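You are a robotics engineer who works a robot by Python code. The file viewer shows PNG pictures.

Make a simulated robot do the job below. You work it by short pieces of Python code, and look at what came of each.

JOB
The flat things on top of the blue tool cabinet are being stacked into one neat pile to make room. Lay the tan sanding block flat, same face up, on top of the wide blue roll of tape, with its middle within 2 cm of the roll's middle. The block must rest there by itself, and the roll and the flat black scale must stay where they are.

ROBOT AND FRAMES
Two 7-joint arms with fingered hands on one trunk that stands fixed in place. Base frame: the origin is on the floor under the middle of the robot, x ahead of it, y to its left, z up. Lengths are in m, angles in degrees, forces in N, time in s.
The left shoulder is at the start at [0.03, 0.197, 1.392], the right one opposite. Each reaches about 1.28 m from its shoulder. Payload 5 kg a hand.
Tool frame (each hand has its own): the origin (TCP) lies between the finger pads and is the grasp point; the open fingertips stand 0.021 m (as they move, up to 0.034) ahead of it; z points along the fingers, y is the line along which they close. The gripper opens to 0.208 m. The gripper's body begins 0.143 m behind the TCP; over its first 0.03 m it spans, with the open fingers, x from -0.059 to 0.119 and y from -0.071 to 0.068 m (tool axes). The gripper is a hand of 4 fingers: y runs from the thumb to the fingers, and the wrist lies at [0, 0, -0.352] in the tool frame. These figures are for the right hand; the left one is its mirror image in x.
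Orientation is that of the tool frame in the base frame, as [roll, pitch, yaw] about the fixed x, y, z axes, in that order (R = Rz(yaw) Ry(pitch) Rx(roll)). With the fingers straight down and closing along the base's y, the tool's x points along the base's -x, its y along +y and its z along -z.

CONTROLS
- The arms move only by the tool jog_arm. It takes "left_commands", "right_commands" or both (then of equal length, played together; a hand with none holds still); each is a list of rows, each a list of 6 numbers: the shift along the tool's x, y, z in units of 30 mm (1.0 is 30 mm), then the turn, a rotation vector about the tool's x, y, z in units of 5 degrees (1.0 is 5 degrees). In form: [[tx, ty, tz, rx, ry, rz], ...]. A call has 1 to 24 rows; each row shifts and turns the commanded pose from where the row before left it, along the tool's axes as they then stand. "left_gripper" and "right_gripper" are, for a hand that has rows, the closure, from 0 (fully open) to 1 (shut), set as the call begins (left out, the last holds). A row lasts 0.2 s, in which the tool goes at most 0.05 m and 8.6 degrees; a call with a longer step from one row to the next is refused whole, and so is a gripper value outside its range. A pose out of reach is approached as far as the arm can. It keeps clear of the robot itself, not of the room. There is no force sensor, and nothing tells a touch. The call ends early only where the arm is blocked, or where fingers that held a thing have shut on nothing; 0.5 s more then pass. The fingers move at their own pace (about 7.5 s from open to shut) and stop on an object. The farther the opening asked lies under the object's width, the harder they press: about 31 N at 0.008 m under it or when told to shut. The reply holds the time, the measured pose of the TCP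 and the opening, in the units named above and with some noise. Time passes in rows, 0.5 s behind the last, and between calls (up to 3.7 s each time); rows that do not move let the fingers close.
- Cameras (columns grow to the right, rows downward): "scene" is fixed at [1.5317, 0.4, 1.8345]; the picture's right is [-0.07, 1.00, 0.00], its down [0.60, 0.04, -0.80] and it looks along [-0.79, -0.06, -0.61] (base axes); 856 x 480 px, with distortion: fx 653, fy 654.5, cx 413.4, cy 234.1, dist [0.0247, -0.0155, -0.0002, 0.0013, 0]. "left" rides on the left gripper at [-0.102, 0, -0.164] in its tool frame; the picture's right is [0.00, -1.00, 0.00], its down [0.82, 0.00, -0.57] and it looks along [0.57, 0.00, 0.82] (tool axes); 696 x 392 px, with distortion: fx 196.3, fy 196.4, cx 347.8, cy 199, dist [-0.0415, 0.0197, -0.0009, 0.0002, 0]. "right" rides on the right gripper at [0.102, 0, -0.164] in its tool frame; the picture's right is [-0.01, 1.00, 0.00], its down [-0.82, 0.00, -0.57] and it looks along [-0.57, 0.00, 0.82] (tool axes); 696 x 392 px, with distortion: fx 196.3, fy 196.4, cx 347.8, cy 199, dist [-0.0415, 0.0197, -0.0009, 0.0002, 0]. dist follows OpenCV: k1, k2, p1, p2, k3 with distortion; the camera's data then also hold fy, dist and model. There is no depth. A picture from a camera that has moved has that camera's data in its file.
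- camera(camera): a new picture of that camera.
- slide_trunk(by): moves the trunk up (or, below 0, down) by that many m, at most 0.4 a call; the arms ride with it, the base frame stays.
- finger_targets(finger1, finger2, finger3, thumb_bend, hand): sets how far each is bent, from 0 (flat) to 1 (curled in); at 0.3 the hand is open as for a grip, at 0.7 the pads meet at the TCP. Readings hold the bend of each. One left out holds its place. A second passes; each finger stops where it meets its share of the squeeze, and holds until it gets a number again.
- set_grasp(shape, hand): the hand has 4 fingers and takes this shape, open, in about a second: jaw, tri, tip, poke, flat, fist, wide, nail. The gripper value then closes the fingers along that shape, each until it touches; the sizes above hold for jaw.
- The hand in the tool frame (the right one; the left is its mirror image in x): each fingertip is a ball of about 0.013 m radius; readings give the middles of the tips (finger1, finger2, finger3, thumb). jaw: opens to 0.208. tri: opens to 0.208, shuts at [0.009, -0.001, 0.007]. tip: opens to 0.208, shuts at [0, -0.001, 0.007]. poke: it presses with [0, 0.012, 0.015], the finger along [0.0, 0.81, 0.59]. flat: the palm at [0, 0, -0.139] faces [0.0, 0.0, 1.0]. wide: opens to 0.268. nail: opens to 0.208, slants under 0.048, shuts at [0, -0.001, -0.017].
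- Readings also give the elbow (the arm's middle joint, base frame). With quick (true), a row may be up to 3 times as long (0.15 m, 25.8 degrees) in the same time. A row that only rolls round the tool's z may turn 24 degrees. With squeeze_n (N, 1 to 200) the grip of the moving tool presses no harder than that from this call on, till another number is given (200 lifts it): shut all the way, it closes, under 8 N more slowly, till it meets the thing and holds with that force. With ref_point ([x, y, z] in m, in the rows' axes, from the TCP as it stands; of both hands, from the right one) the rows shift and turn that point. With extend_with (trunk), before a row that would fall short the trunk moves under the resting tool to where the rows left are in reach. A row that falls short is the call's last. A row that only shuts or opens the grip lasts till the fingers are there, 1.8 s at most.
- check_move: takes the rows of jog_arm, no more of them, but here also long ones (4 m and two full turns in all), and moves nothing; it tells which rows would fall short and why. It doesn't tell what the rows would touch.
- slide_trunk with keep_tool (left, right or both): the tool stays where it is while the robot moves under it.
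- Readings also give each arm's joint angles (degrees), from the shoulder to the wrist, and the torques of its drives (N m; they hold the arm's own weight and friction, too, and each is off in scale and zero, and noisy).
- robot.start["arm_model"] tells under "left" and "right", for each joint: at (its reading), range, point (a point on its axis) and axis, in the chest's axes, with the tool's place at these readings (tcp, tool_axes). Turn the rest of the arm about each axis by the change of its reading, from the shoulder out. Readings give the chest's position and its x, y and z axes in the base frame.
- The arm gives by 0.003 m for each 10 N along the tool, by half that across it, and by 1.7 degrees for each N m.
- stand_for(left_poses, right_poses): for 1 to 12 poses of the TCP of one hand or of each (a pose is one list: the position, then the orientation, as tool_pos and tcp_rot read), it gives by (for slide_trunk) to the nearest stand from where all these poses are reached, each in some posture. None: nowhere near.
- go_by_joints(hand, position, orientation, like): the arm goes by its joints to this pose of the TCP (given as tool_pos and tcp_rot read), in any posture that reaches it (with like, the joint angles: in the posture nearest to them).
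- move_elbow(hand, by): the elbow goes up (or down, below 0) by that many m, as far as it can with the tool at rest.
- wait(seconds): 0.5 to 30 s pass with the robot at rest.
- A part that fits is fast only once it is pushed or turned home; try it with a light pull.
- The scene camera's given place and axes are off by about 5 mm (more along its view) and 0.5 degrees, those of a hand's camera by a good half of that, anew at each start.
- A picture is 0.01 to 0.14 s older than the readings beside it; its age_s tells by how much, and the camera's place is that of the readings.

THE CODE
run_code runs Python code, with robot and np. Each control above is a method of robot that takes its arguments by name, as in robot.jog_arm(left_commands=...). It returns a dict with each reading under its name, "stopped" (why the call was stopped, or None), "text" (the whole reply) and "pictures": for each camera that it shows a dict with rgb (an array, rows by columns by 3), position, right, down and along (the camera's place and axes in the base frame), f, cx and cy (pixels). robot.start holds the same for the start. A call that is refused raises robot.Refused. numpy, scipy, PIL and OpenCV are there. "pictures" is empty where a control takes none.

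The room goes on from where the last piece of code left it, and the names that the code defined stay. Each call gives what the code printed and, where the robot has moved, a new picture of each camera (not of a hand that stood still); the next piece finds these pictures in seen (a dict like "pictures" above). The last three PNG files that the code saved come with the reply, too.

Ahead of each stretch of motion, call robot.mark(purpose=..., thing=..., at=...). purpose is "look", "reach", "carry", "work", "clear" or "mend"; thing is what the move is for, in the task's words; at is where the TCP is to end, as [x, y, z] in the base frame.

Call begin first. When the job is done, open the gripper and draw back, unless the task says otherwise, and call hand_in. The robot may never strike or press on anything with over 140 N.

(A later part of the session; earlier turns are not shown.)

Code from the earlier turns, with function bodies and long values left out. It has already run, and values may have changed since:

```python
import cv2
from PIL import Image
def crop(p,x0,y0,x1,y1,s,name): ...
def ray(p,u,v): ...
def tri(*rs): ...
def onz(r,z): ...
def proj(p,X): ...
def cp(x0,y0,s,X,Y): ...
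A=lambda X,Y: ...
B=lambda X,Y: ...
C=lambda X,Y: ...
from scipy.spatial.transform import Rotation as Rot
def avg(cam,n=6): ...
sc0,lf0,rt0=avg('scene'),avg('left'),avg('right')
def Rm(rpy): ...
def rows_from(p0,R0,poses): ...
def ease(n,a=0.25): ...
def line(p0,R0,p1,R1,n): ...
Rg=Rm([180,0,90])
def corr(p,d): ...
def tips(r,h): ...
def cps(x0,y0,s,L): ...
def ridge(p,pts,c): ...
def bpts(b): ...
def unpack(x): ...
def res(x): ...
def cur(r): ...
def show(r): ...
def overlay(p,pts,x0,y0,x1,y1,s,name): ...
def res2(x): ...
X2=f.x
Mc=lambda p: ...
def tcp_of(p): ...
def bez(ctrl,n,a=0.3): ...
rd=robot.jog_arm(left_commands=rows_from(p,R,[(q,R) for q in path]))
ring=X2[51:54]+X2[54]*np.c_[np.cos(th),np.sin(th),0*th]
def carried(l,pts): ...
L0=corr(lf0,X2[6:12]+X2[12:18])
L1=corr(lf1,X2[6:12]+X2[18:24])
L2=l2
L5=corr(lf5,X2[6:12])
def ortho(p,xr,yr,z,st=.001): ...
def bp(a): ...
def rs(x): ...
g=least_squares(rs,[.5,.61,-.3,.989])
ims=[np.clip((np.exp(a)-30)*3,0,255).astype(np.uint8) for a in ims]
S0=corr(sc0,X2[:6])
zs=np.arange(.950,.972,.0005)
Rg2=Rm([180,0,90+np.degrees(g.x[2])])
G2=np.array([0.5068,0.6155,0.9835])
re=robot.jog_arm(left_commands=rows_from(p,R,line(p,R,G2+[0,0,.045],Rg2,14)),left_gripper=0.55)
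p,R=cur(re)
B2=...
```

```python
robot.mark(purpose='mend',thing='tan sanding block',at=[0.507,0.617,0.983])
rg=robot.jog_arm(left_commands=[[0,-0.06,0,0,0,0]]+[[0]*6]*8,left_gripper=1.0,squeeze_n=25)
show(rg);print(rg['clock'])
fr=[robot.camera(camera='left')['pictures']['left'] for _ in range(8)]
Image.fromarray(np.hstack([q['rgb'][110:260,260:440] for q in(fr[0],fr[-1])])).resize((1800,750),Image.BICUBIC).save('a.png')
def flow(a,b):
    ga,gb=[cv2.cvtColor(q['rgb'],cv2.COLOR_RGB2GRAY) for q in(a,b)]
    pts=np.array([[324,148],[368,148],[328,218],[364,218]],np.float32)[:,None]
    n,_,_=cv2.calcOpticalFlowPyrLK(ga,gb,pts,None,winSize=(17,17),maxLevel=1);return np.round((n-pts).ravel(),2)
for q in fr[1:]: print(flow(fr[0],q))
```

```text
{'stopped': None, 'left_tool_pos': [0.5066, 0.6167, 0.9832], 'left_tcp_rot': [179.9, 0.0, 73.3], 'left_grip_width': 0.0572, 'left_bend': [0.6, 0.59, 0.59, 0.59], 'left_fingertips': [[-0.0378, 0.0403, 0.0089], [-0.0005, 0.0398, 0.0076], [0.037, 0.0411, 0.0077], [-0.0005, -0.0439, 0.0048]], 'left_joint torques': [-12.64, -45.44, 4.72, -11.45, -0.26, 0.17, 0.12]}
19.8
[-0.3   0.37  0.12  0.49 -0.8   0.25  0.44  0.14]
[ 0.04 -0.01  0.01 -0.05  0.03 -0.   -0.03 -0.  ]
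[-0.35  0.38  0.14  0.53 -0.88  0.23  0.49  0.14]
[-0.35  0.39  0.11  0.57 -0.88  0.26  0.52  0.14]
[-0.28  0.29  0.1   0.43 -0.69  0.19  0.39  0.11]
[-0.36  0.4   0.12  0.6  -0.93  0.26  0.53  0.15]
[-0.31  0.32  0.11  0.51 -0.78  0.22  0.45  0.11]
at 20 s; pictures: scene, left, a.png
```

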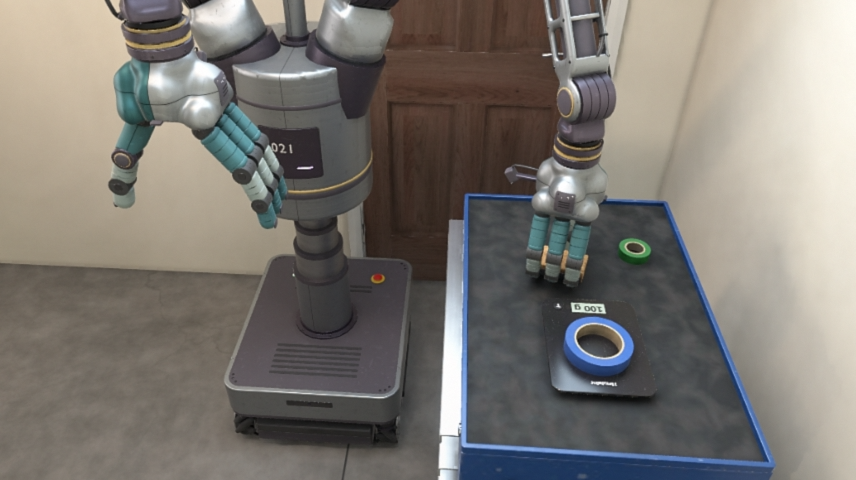

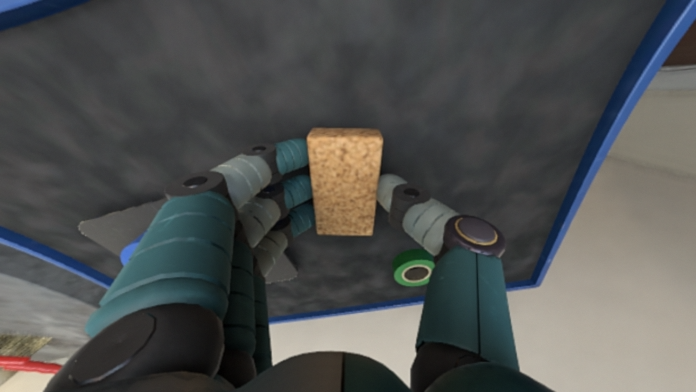

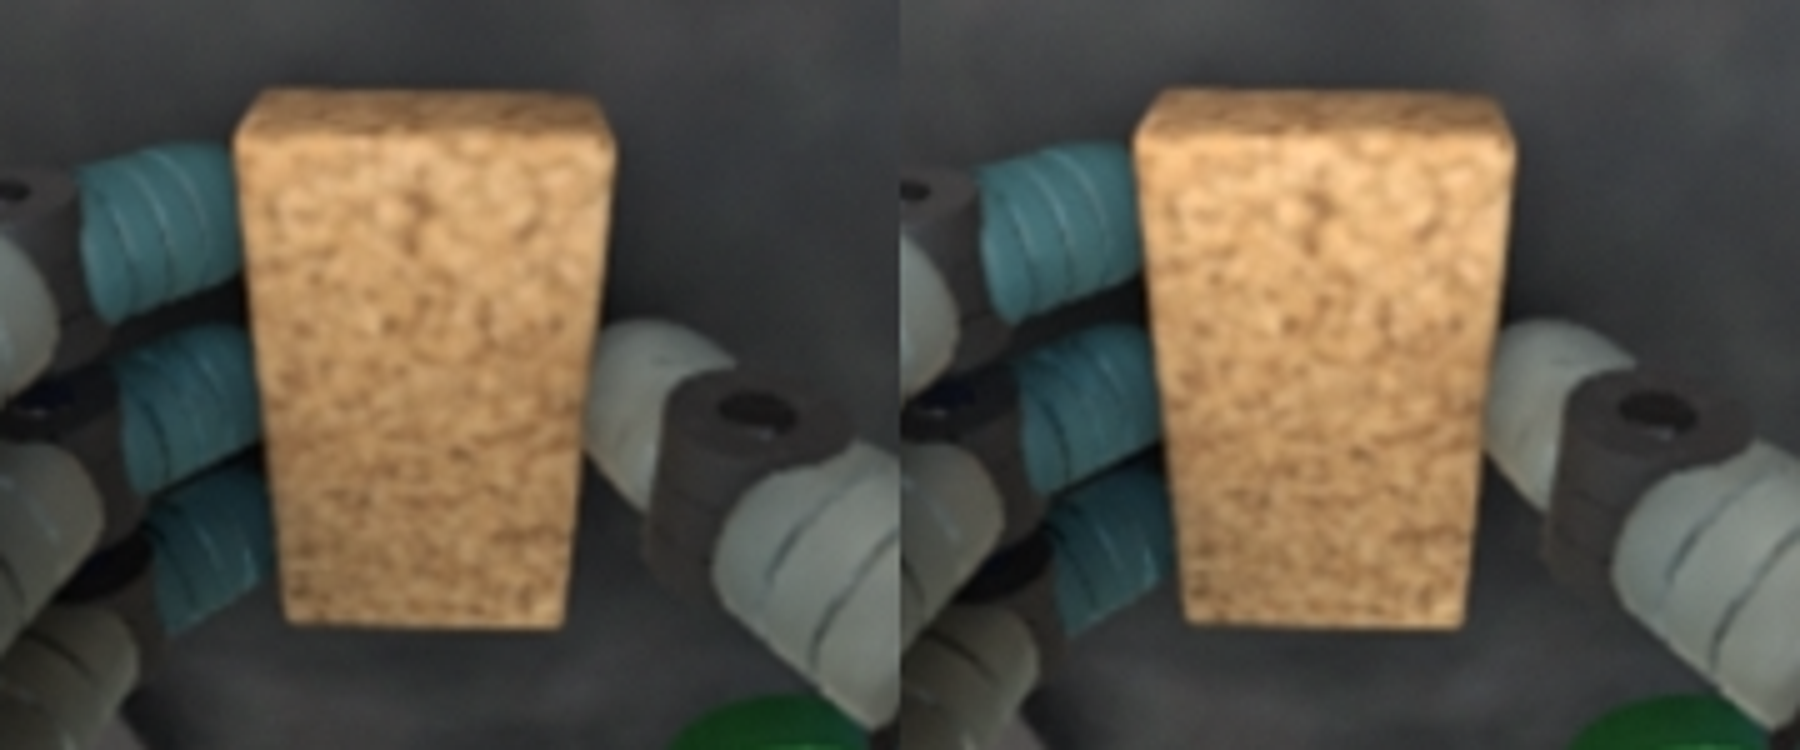

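```python
lf7=avg('left')
def flow(a,b):
    ga,gb=[cv2.cvtColor(q['rgb'],cv2.COLOR_RGB2GRAY).astype(np.float32) for q in(a,b)]
    out=[]
    for (u,v) in[(326,152),(366,152),(330,218),(362,218)]:
        W=np.array([[1,0,u-11],[0,1,v-11]],np.float32)
        m=cv2.matchTemplate(gb[v-23:v+24,u-23:u+24],ga[v-11:v+12,u-11:u+12],cv2.TM_CCOEFF_NORMED);j,i=np.unravel_index(m.argmax(),m.shape);W[:,2]+=[i-12,j-12]
        try: _,W=cv2.findTransformECC(ga[v-11:v+12,u-11:u+12],gb,W,cv2.MOTION_TRANSLATION,(3,50,1e-5),None,1)
        except Exception: pass
        out+=[W[0,2]-u+11,W[1,2]-v+11]
    return np.round(out,2)
robot.mark(purpose='carry',thing='tan sanding block',at=[0.507,0.617,0.994])
rh=robot.jog_arm(left_commands=[[0,0,-d/30,0,0,0] for d in(1.5,3,3,2.5,1)])
show(rh)
print(flow(lf7,robot.camera(camera='left')['pictures']['left']))
ri=robot.wait(seconds=1.0);show(ri)
lf8=avg('left');print(flow(lf7,lf8))
Image.fromarray(np.hstack([q['rgb'][110:260,260:440] for q in(lf7,lf8)])).resize((1800,750),Image.BICUBIC).save('a.png')
```

```text
{'stopped': None, 'left_tool_pos': [0.5063, 0.617, 0.9954], 'left_tcp_rot': [180.0, 0.1, 73.3], 'left_grip_width': 0.0572, 'left_bend': [0.6, 0.6, 0.59, 0.59], 'left_fingertips': [[-0.0378, 0.0403, 0.0089], [-0.0005, 0.0398, 0.0076], [0.037, 0.0411, 0.0077], [-0.0005, -0.0439, 0.0048]], 'left_joint torques': [-12.13, -45.46, 5.54, -11.99, -0.17, 0.08, 0.01]}
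[ 0.04  0.01  0.07 -0.02  0.08  0.04  0.07 -0.  ]
{'stopped': None, 'left_tool_pos': [0.5064, 0.6171, 0.9954], 'left_tcp_rot': [180.0, 0.1, 73.3], 'left_grip_width': 0.0572, 'left_bend': [0.6, 0.6, 0.59, 0.59], 'left_fingertips': [[-0.0378, 0.0403, 0.0089], [-0.0005, 0.0398, 0.0076], [0.037, 0.0411, 0.0077], [-0.0005, -0.0439, 0.0048]], 'left_joint torques': [-12.29, -45.71, 4.67, -12.28, -0.16, -0.02, 0.08]}
[ 0.05  0.01  0.06 -0.01  0.09  0.06  0.09  0.01]
at 22 s; pictures: scene, left, a.png
```

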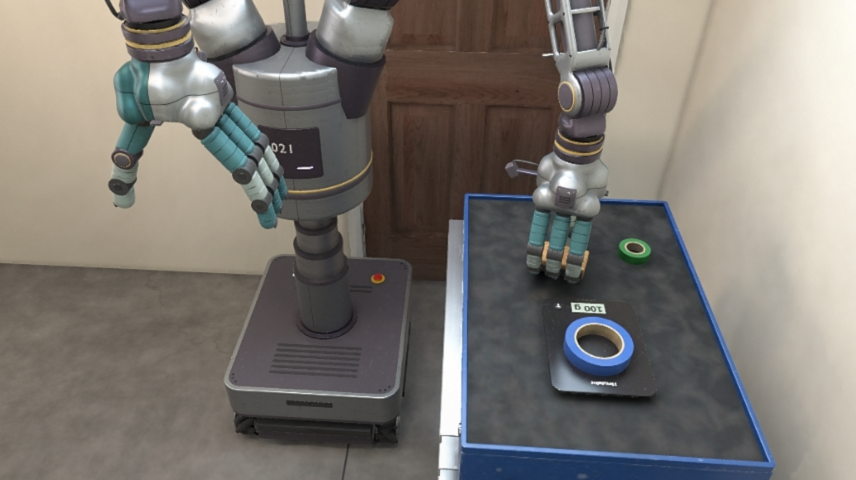

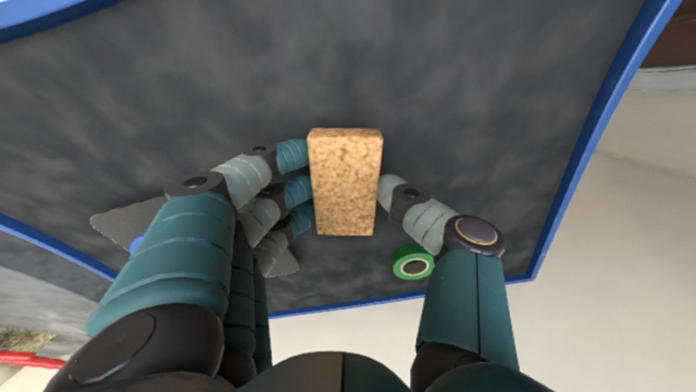

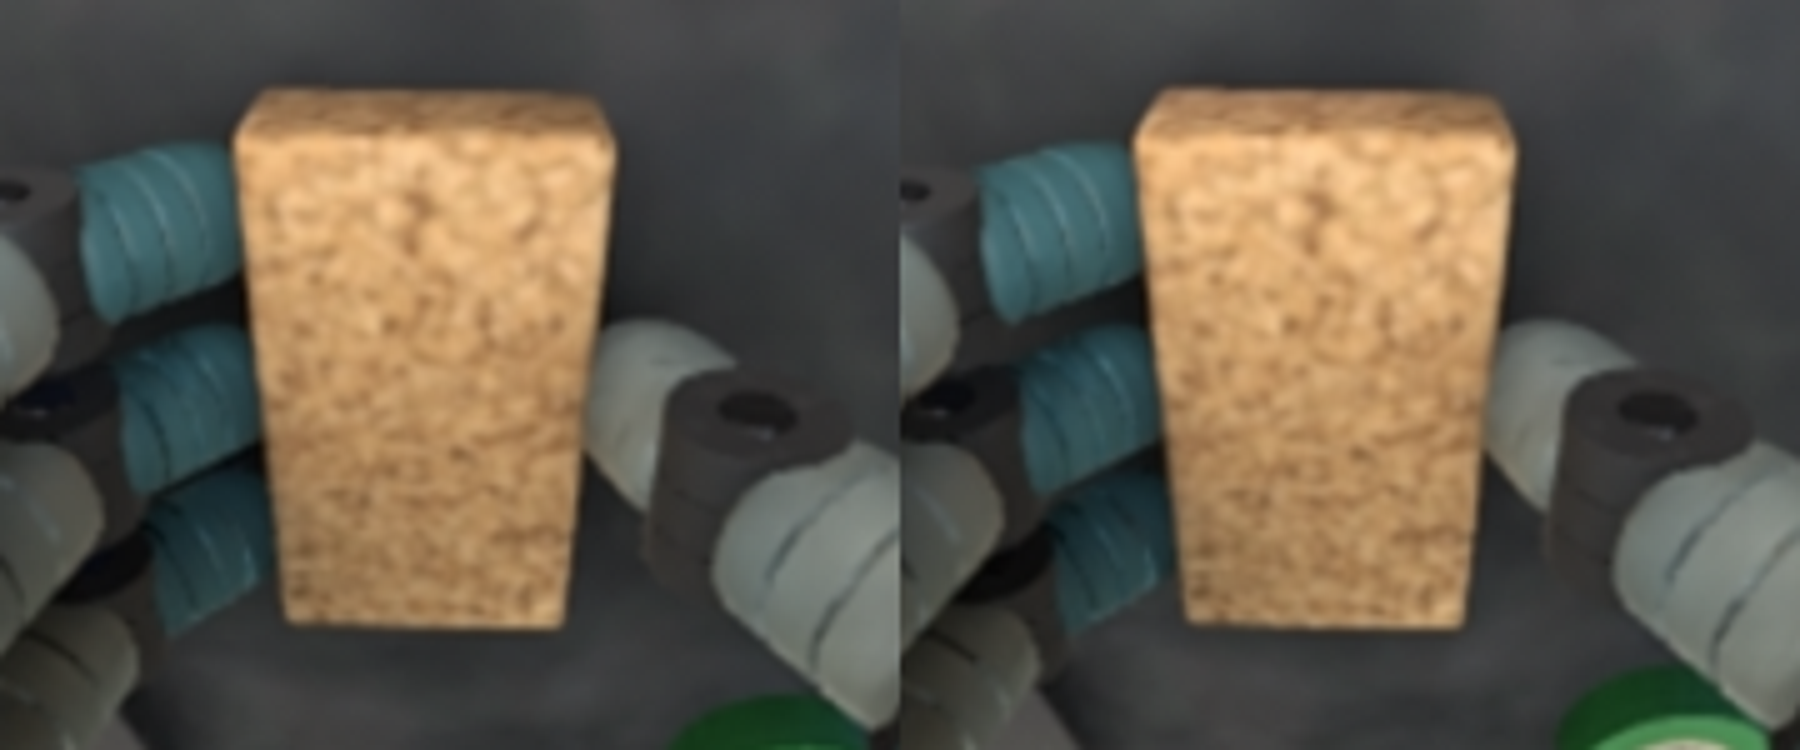

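```python
p,R=cur(ri)
tgt=np.r_[X2[51:53]+[-0.001,0.0],1.044]
n=22
path=bez([p,p+[0.003,0,.045],p+[0.02,0.003,.08],[tgt[0]-.02,tgt[1]-.003,1.07],tgt],n)
rv=(R.inv()*Rg).as_rotvec()
poses=[(q,R*Rot.from_rotvec(rv*s)) for q,s in zip(path,ease(n,.3))]
assert all(q[2]>1.043 for q in path if q[0]>.58)
robot.mark(purpose='carry',thing='tan sanding block',at=[float(v) for v in tgt])
rj=robot.jog_arm(left_commands=rows_from(p,R,poses))
show(rj)
sc9,lf9=avg('scene'),avg('left');print(flow(lf7,lf9))
for q in(lf7,lf9): a,b=tcp_of(q);print(a,b.as_euler('xyz',degrees=True))
def carried(l,pts): return l['position']+(Mc(l)@Mc(lf7).T@(pts-lf7['position']).T).T
Bc=carried(lf9,bpts(B2));print(Bc,Bc.mean(0))
overlay(corr(lf9,X2[6:12]),np.r_[Bc,ring],230,80,480,270,5,'a.png')
overlay(corr(sc9,X2[:6]),np.r_[Bc,ring],530,270,680,400,7,'b.png')
```

```text
{'stopped': None, 'left_tool_pos': [0.7389, 0.6577, 1.0426], 'left_tcp_rot': [-180.0, 0.0, 89.2], 'left_grip_width': 0.0567, 'left_bend': [0.6, 0.6, 0.59, 0.59], 'left_fingertips': [[-0.0378, 0.0403, 0.0089], [-0.0005, 0.0398, 0.0076], [0.0366, 0.0403, 0.0078], [-0.0005, -0.0439, 0.0048]], 'left_joint torques': [-18.84, -58.99, 3.77, -19.33, -0.26, 0.04, 0.16]}
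[ 0.32 -0.01  0.39 -0.12  0.18  0.04  0.31 -0.  ]
[0.5072 0.6199 0.9828] [179.9698   0.3104  73.3189]
[0.7393 0.6609 1.0435] [-179.9794    0.1159   89.3664]
[[0.7084 0.6031 1.0493]
 [0.7101 0.7135 1.0497]
 [0.7722 0.7126 1.0496]
 [0.7705 0.6022 1.0492]
 [0.7705 0.6023 1.0212]
 [0.7721 0.7127 1.0216]
 [0.7084 0.6032 1.0213]
 [0.71   0.7136 1.0217]] [0.7403 0.6579 1.0354]
at 27 s; pictures: scene, left, a.png, b.png
```

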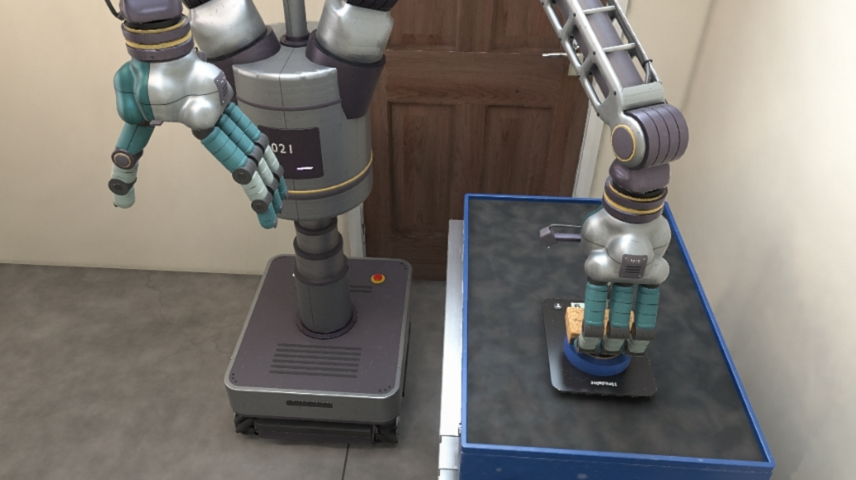

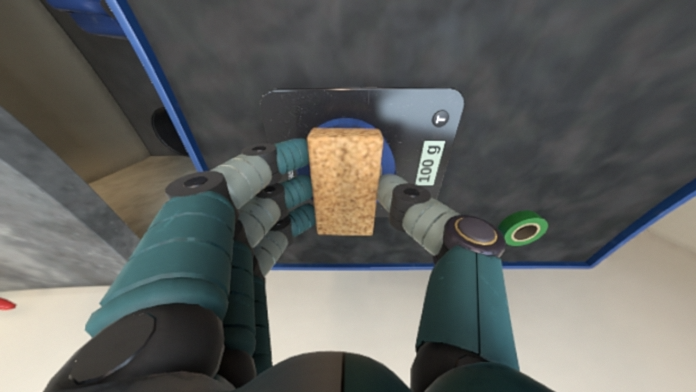

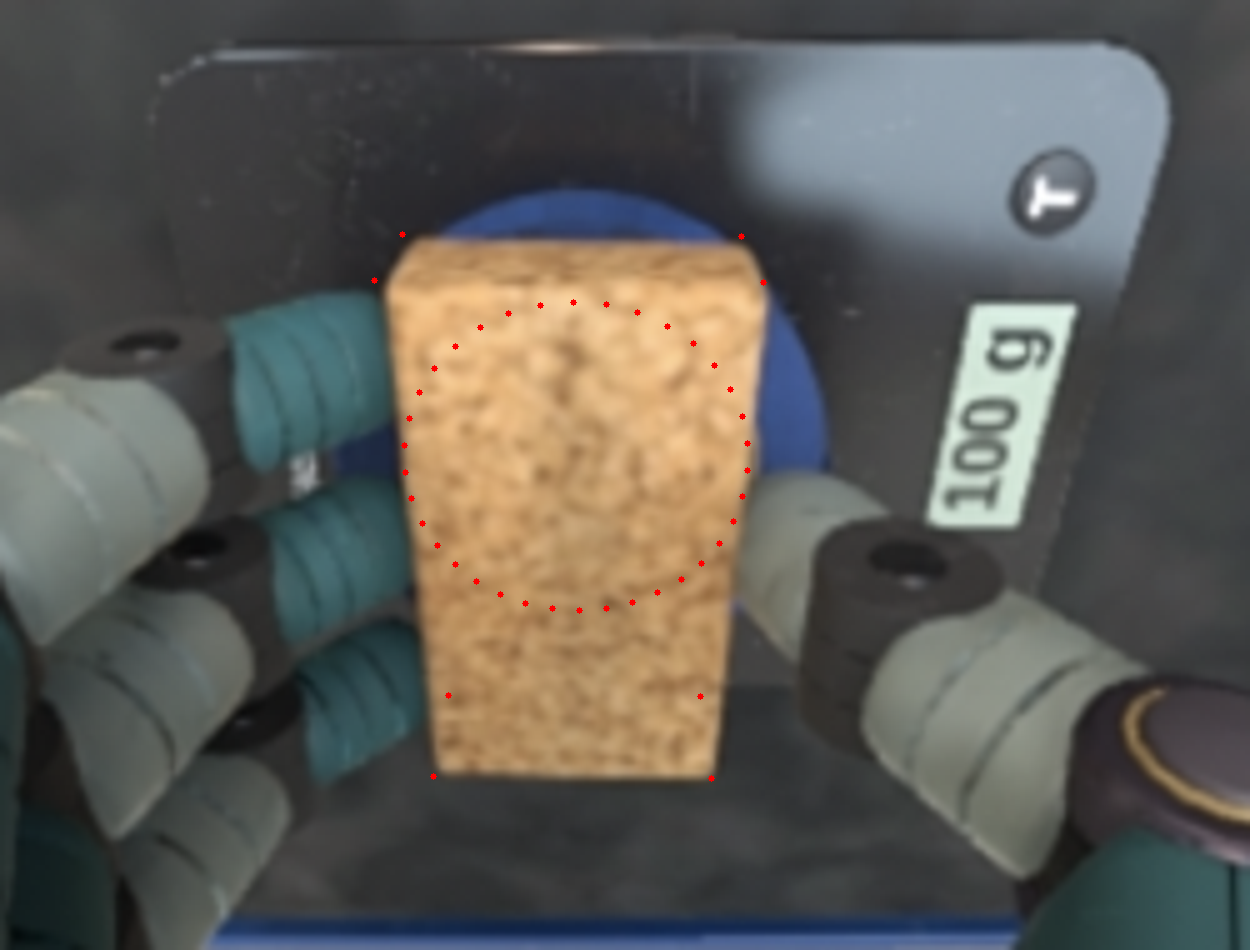

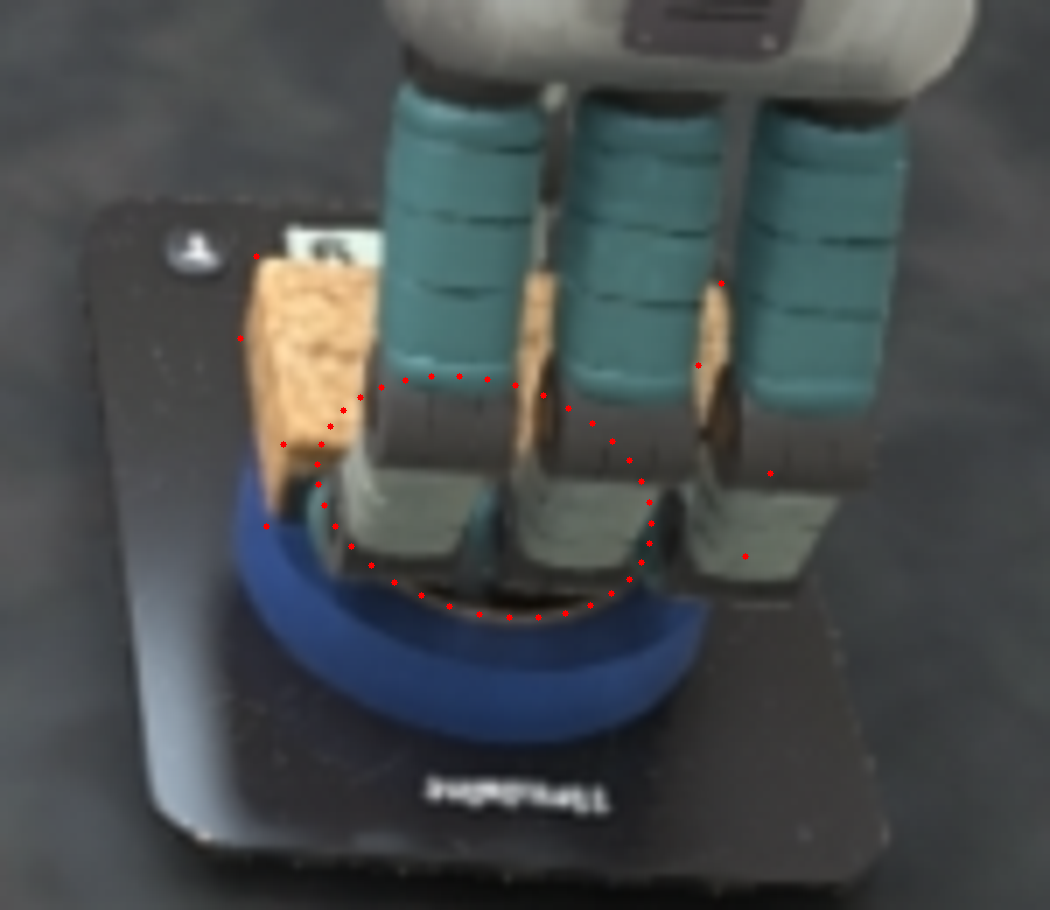

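```python
p,R=cur(rj)
tgt=p+[0,0.0015,-0.016]
robot.mark(purpose='carry',thing='tan sanding block',at=[float(v) for v in tgt])
rk=robot.jog_arm(left_commands=rows_from(p,R,[(p+(tgt-p)*s,R) for s in(.12,.34,.56,.74,.87,.95,1)]))
show(rk)
lf10=avg('left');print(flow(lf7,lf10),tcp_of(lf10)[0])
crop(lf10,230,80,480,270,5,'a.png')
```

```text
{'stopped': None, 'left_tool_pos': [0.7397, 0.6588, 1.0265], 'left_tcp_rot': [179.9, 0.0, 89.2], 'left_grip_width': 0.0564, 'left_bend': [0.6, 0.6, 0.59, 0.59], 'left_fingertips': [[-0.0378, 0.0403, 0.0089], [-0.0005, 0.0398, 0.0076], [0.0366, 0.0403, 0.0078], [-0.0001, -0.0436, 0.0058]], 'left_joint torques': [-17.62, -58.77, 4.7, -18.29, -0.1, -0.05, 0.1]}
[ 0.34 -0.01  0.4  -0.14  0.23  0.04  0.3  -0.07] [0.739  0.6624 1.0276]
at 28 s; pictures: scene, left, a.png
```

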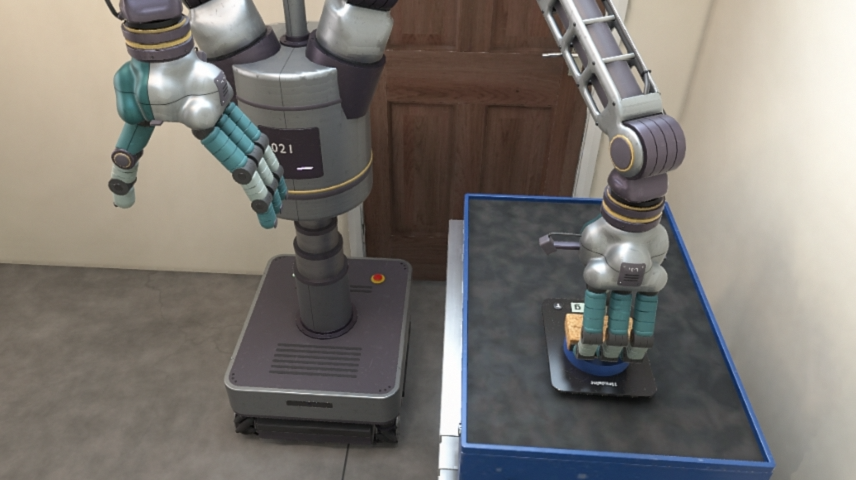

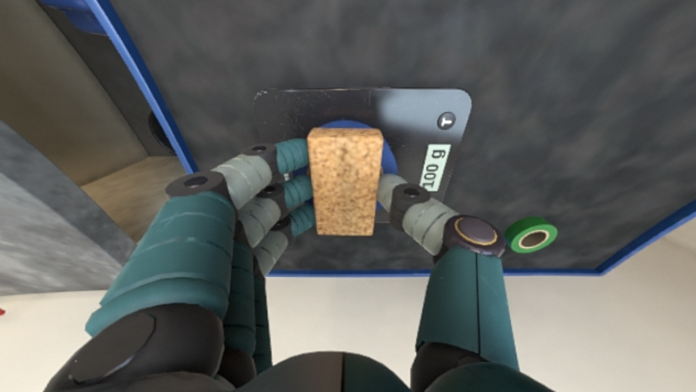

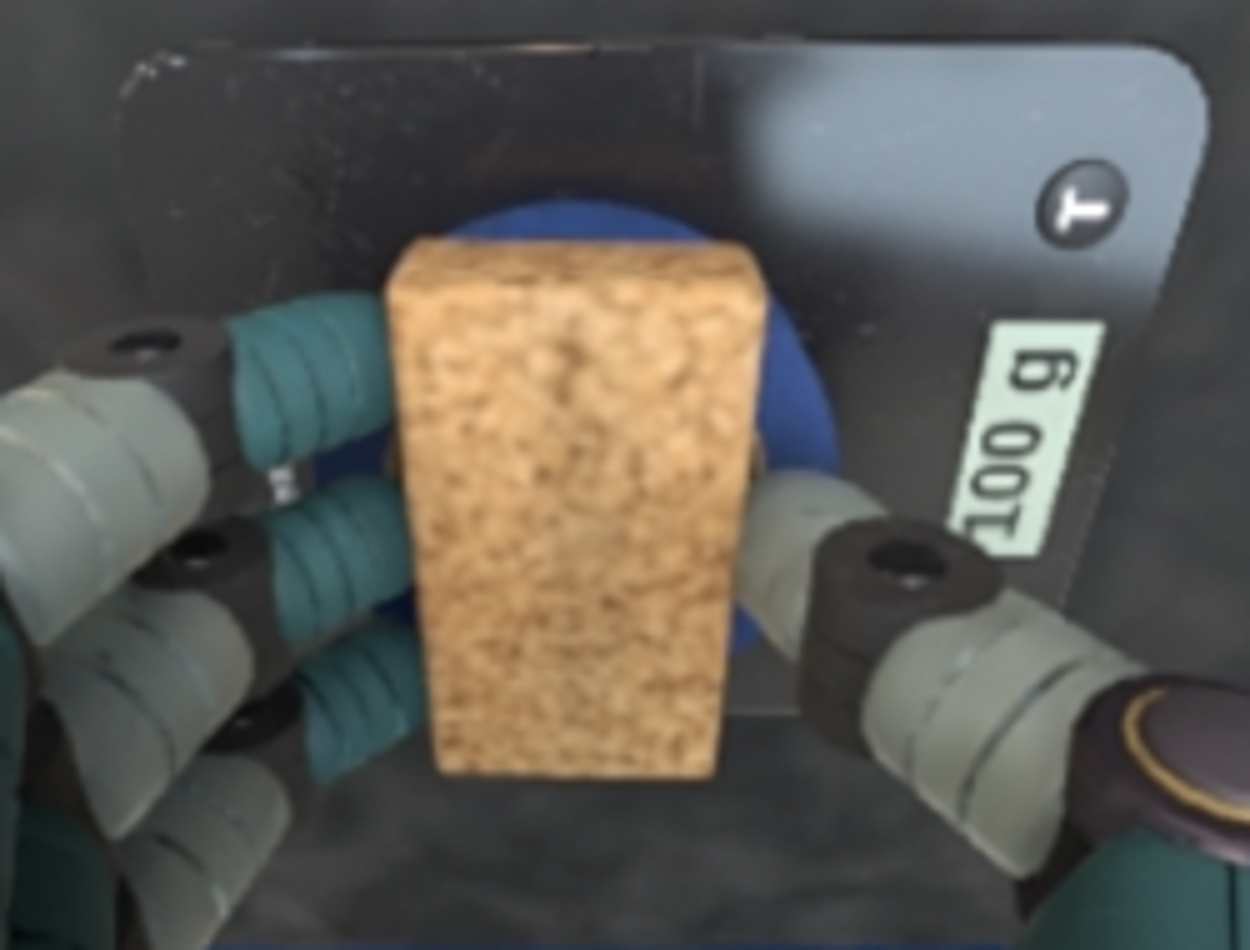

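```python
robot.mark(purpose='carry',thing='tan sanding block',at=[0.7395,0.659,1.025])
rl=robot.jog_arm(left_commands=[[0,0,.8/30,0,0,0],[0,0,.7/30,0,0,0]])
show(rl)
lf11=avg('left');print(flow(lf7,lf11),tcp_of(lf11)[0])
crop(robot.camera(camera='left')['pictures']['left'],230,80,480,270,5,'a.png')
```

```text
{'stopped': None, 'left_tool_pos': [0.7401, 0.6589, 1.0262], 'left_tcp_rot': [179.9, 0.0, 89.2], 'left_grip_width': 0.0564, 'left_bend': [0.6, 0.6, 0.59, 0.59], 'left_fingertips': [[-0.0372, 0.04, 0.0072], [-0.0005, 0.0398, 0.0076], [0.0366, 0.0403, 0.0078], [-0.0001, -0.0436, 0.0058]], 'left_joint torques': [-16.89, -57.37, 3.8, -17.02, -0.17, 0.13, -0.06]}
[ 0.36  0.01  0.43 -0.1   0.27  0.06  0.33 -0.1 ] [0.7393 0.6625 1.0273]
at 29 s; pictures: scene, a.png
```

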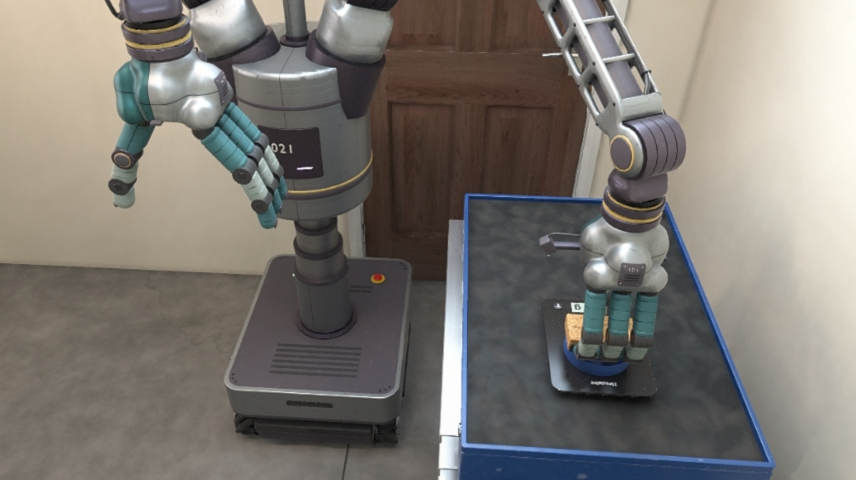

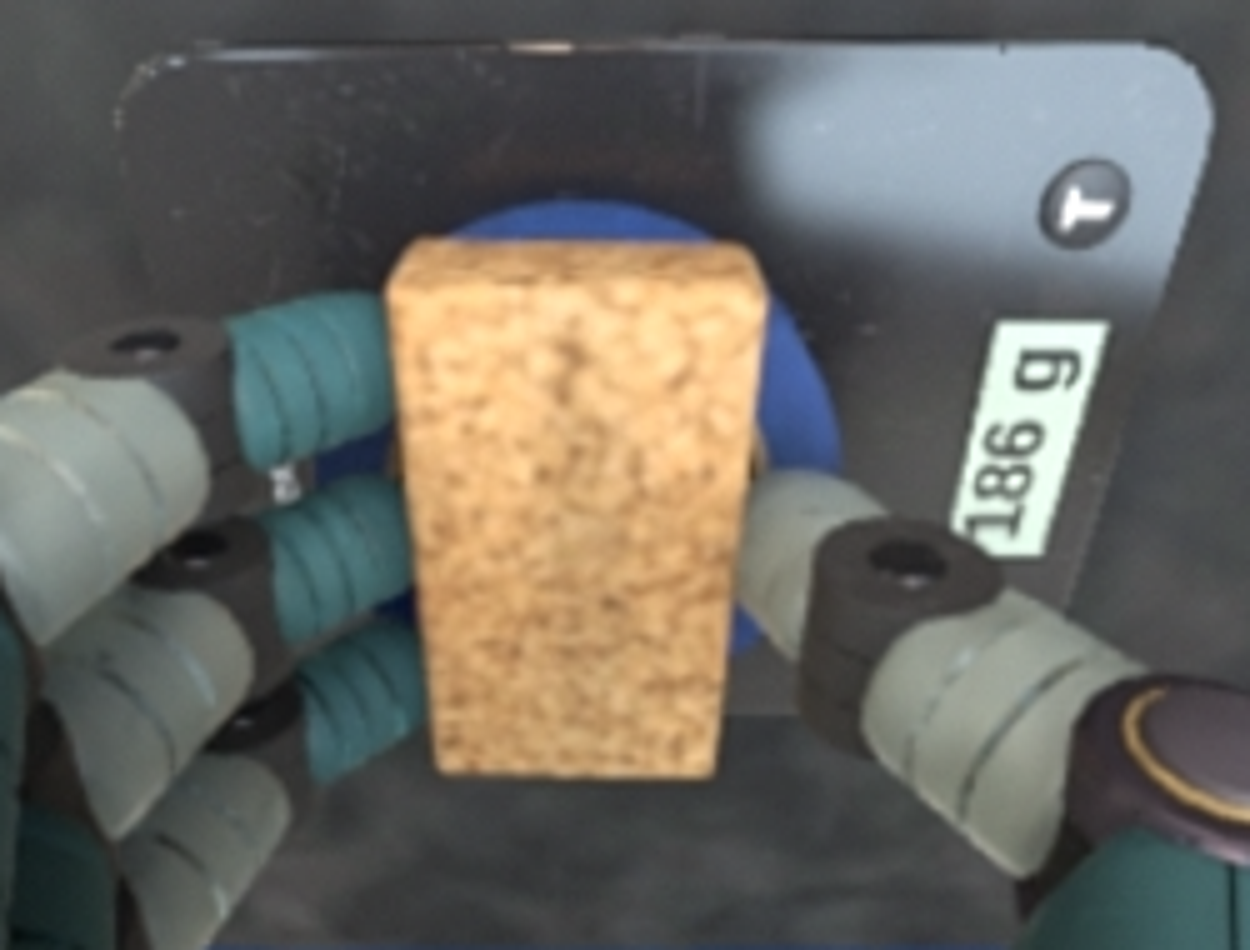

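```python
end=[0.68,0.65,1.19]
robot.mark(purpose='clear',thing='tan sanding block',at=end)
rm=robot.jog_arm(left_commands=[[0,0,-.5/30,0,0,0],[0,0,-.5/30,0,0,0],[0,0,-.5/30,0,0,0],[0,0,-1/30,0,0,0]],left_gripper=0.5)
show(rm)
if rm['left_grip_width']>0.075:
    p,R=cur(rm)
    path=bez([p,p+[0,0,.07],p+[0,0,.12],end],12)
    rn=robot.jog_arm(left_commands=rows_from(p,R,[(q,R) for q in path]),left_gripper=0.2)
    show(rn)
sc12,lf12=avg('scene'),avg('left')
crop(sc12,520,280,680,410,6,'a.png')
crop(lf12,250,60,390,190,8,'b.png')
```

```text
{'stopped': None, 'left_tool_pos': [0.7385, 0.6593, 1.0279], 'left_tcp_rot': [180.0, 0.0, 89.9], 'left_grip_width': 0.1048, 'left_bend': [0.5, 0.5, 0.5, 0.5], 'left_fingertips': [[-0.037, 0.0657, 0.0082], [0.0, 0.0651, 0.0084], [0.0367, 0.0656, 0.0077], [0.0004, -0.0694, 0.0066]], 'left_joint torques': [-17.54, -57.55, 4.13, -18.74, -0.19, -0.02, 0.08]}
{'stopped': None, 'left_tool_pos': [0.6809, 0.6495, 1.1922], 'left_tcp_rot': [179.6, -0.2, 89.9], 'left_grip_width': 0.1656, 'left_bend': [0.38, 0.38, 0.38, 0.38], 'left_fingertips': [[-0.0363, 0.0961, 0.0088], [0.0, 0.0954, 0.0092], [0.0371, 0.097, 0.0094], [0.0009, -0.0977, 0.0048]], 'left_joint torques': [-15.45, -51.23, 4.74, -19.03, -0.2, 0.01, 0.06]}
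at 34 s; pictures: scene, left, a.png, b.png
```

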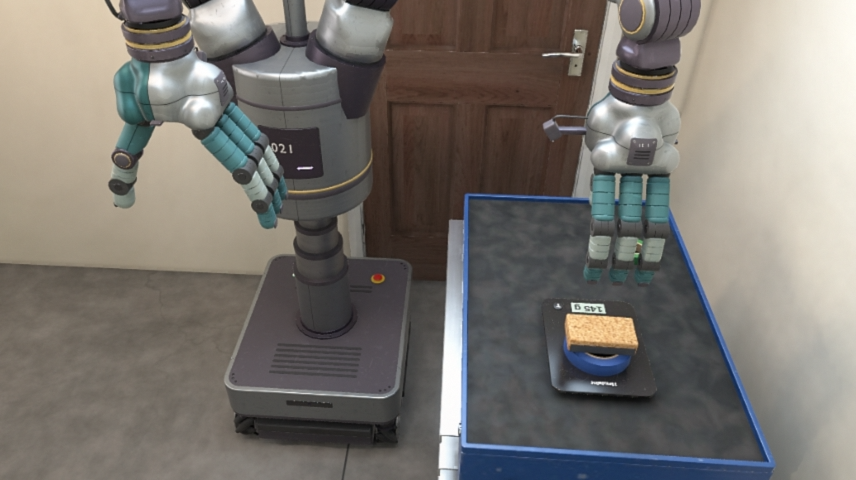

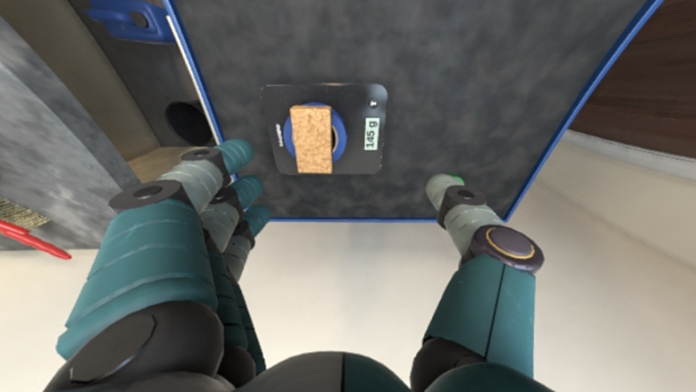

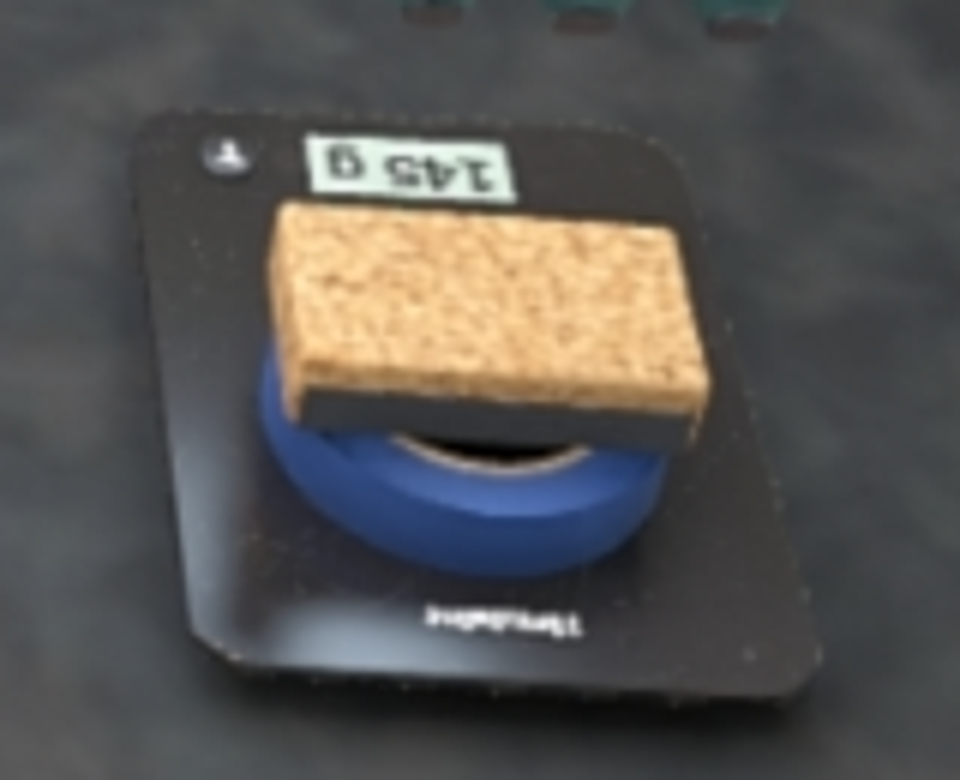

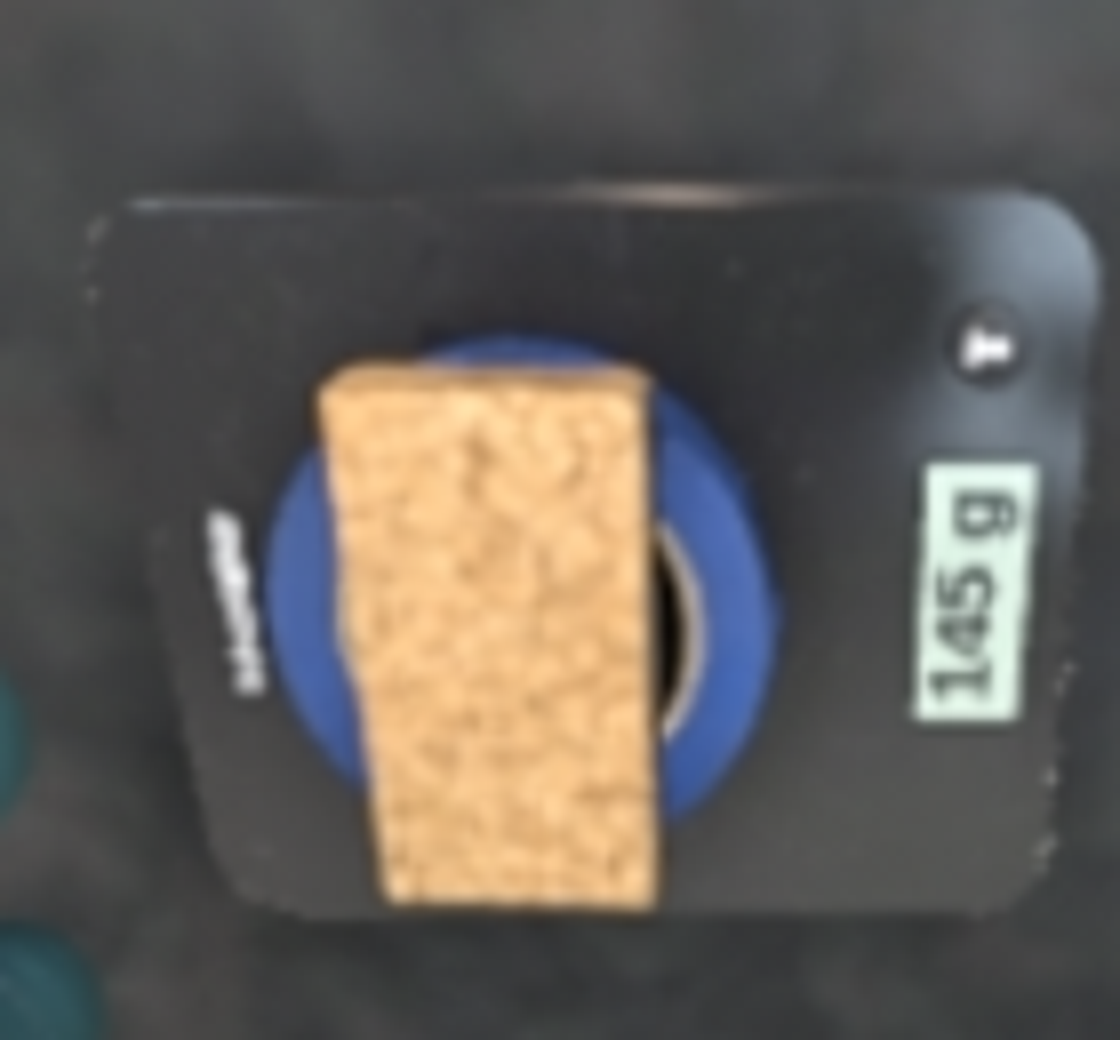

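```python
s,l=corr(sc12,X2[:6]),corr(lf12,X2[6:12])
cs=cps(520,280,6,[(281,201),(674,226),(712,388),(299,364)]);cl=cps(250,60,8,[(647,392),(655,910),(388,906),(319,390)])
Q=np.array([tri(ray(s,*a),ray(l,*b))[0] for a,b in zip(cs,cl)]);print(Q,Q.mean(0),'offset',Q.mean(0)[:2]-X2[51:53])
overlay(s,ring,520,280,680,410,6,'a.png')
```

```text
[[0.7053 0.6053 1.0299]
 [0.7087 0.7155 1.031 ]
 [0.7704 0.7142 1.0311]
 [0.7684 0.6039 1.0299]] [0.7382 0.6597 1.0305] offset [-0.0017 -0.0005]
at 34 s; pictures: a.png
```

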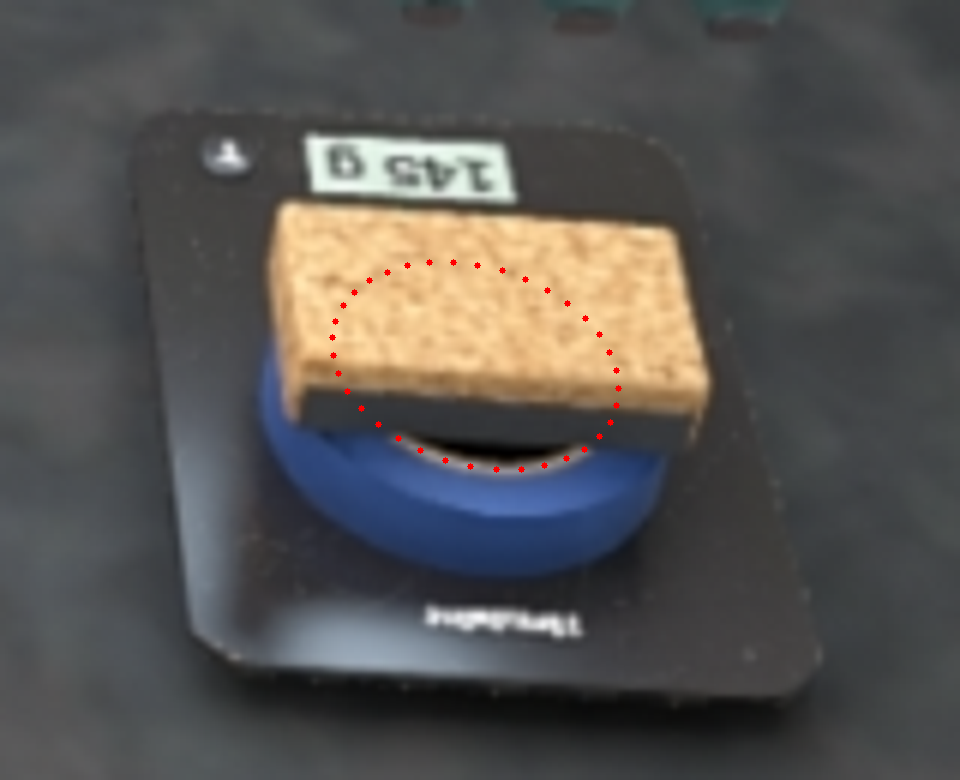

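Request:
hand_in()

```text
Handed in.
```

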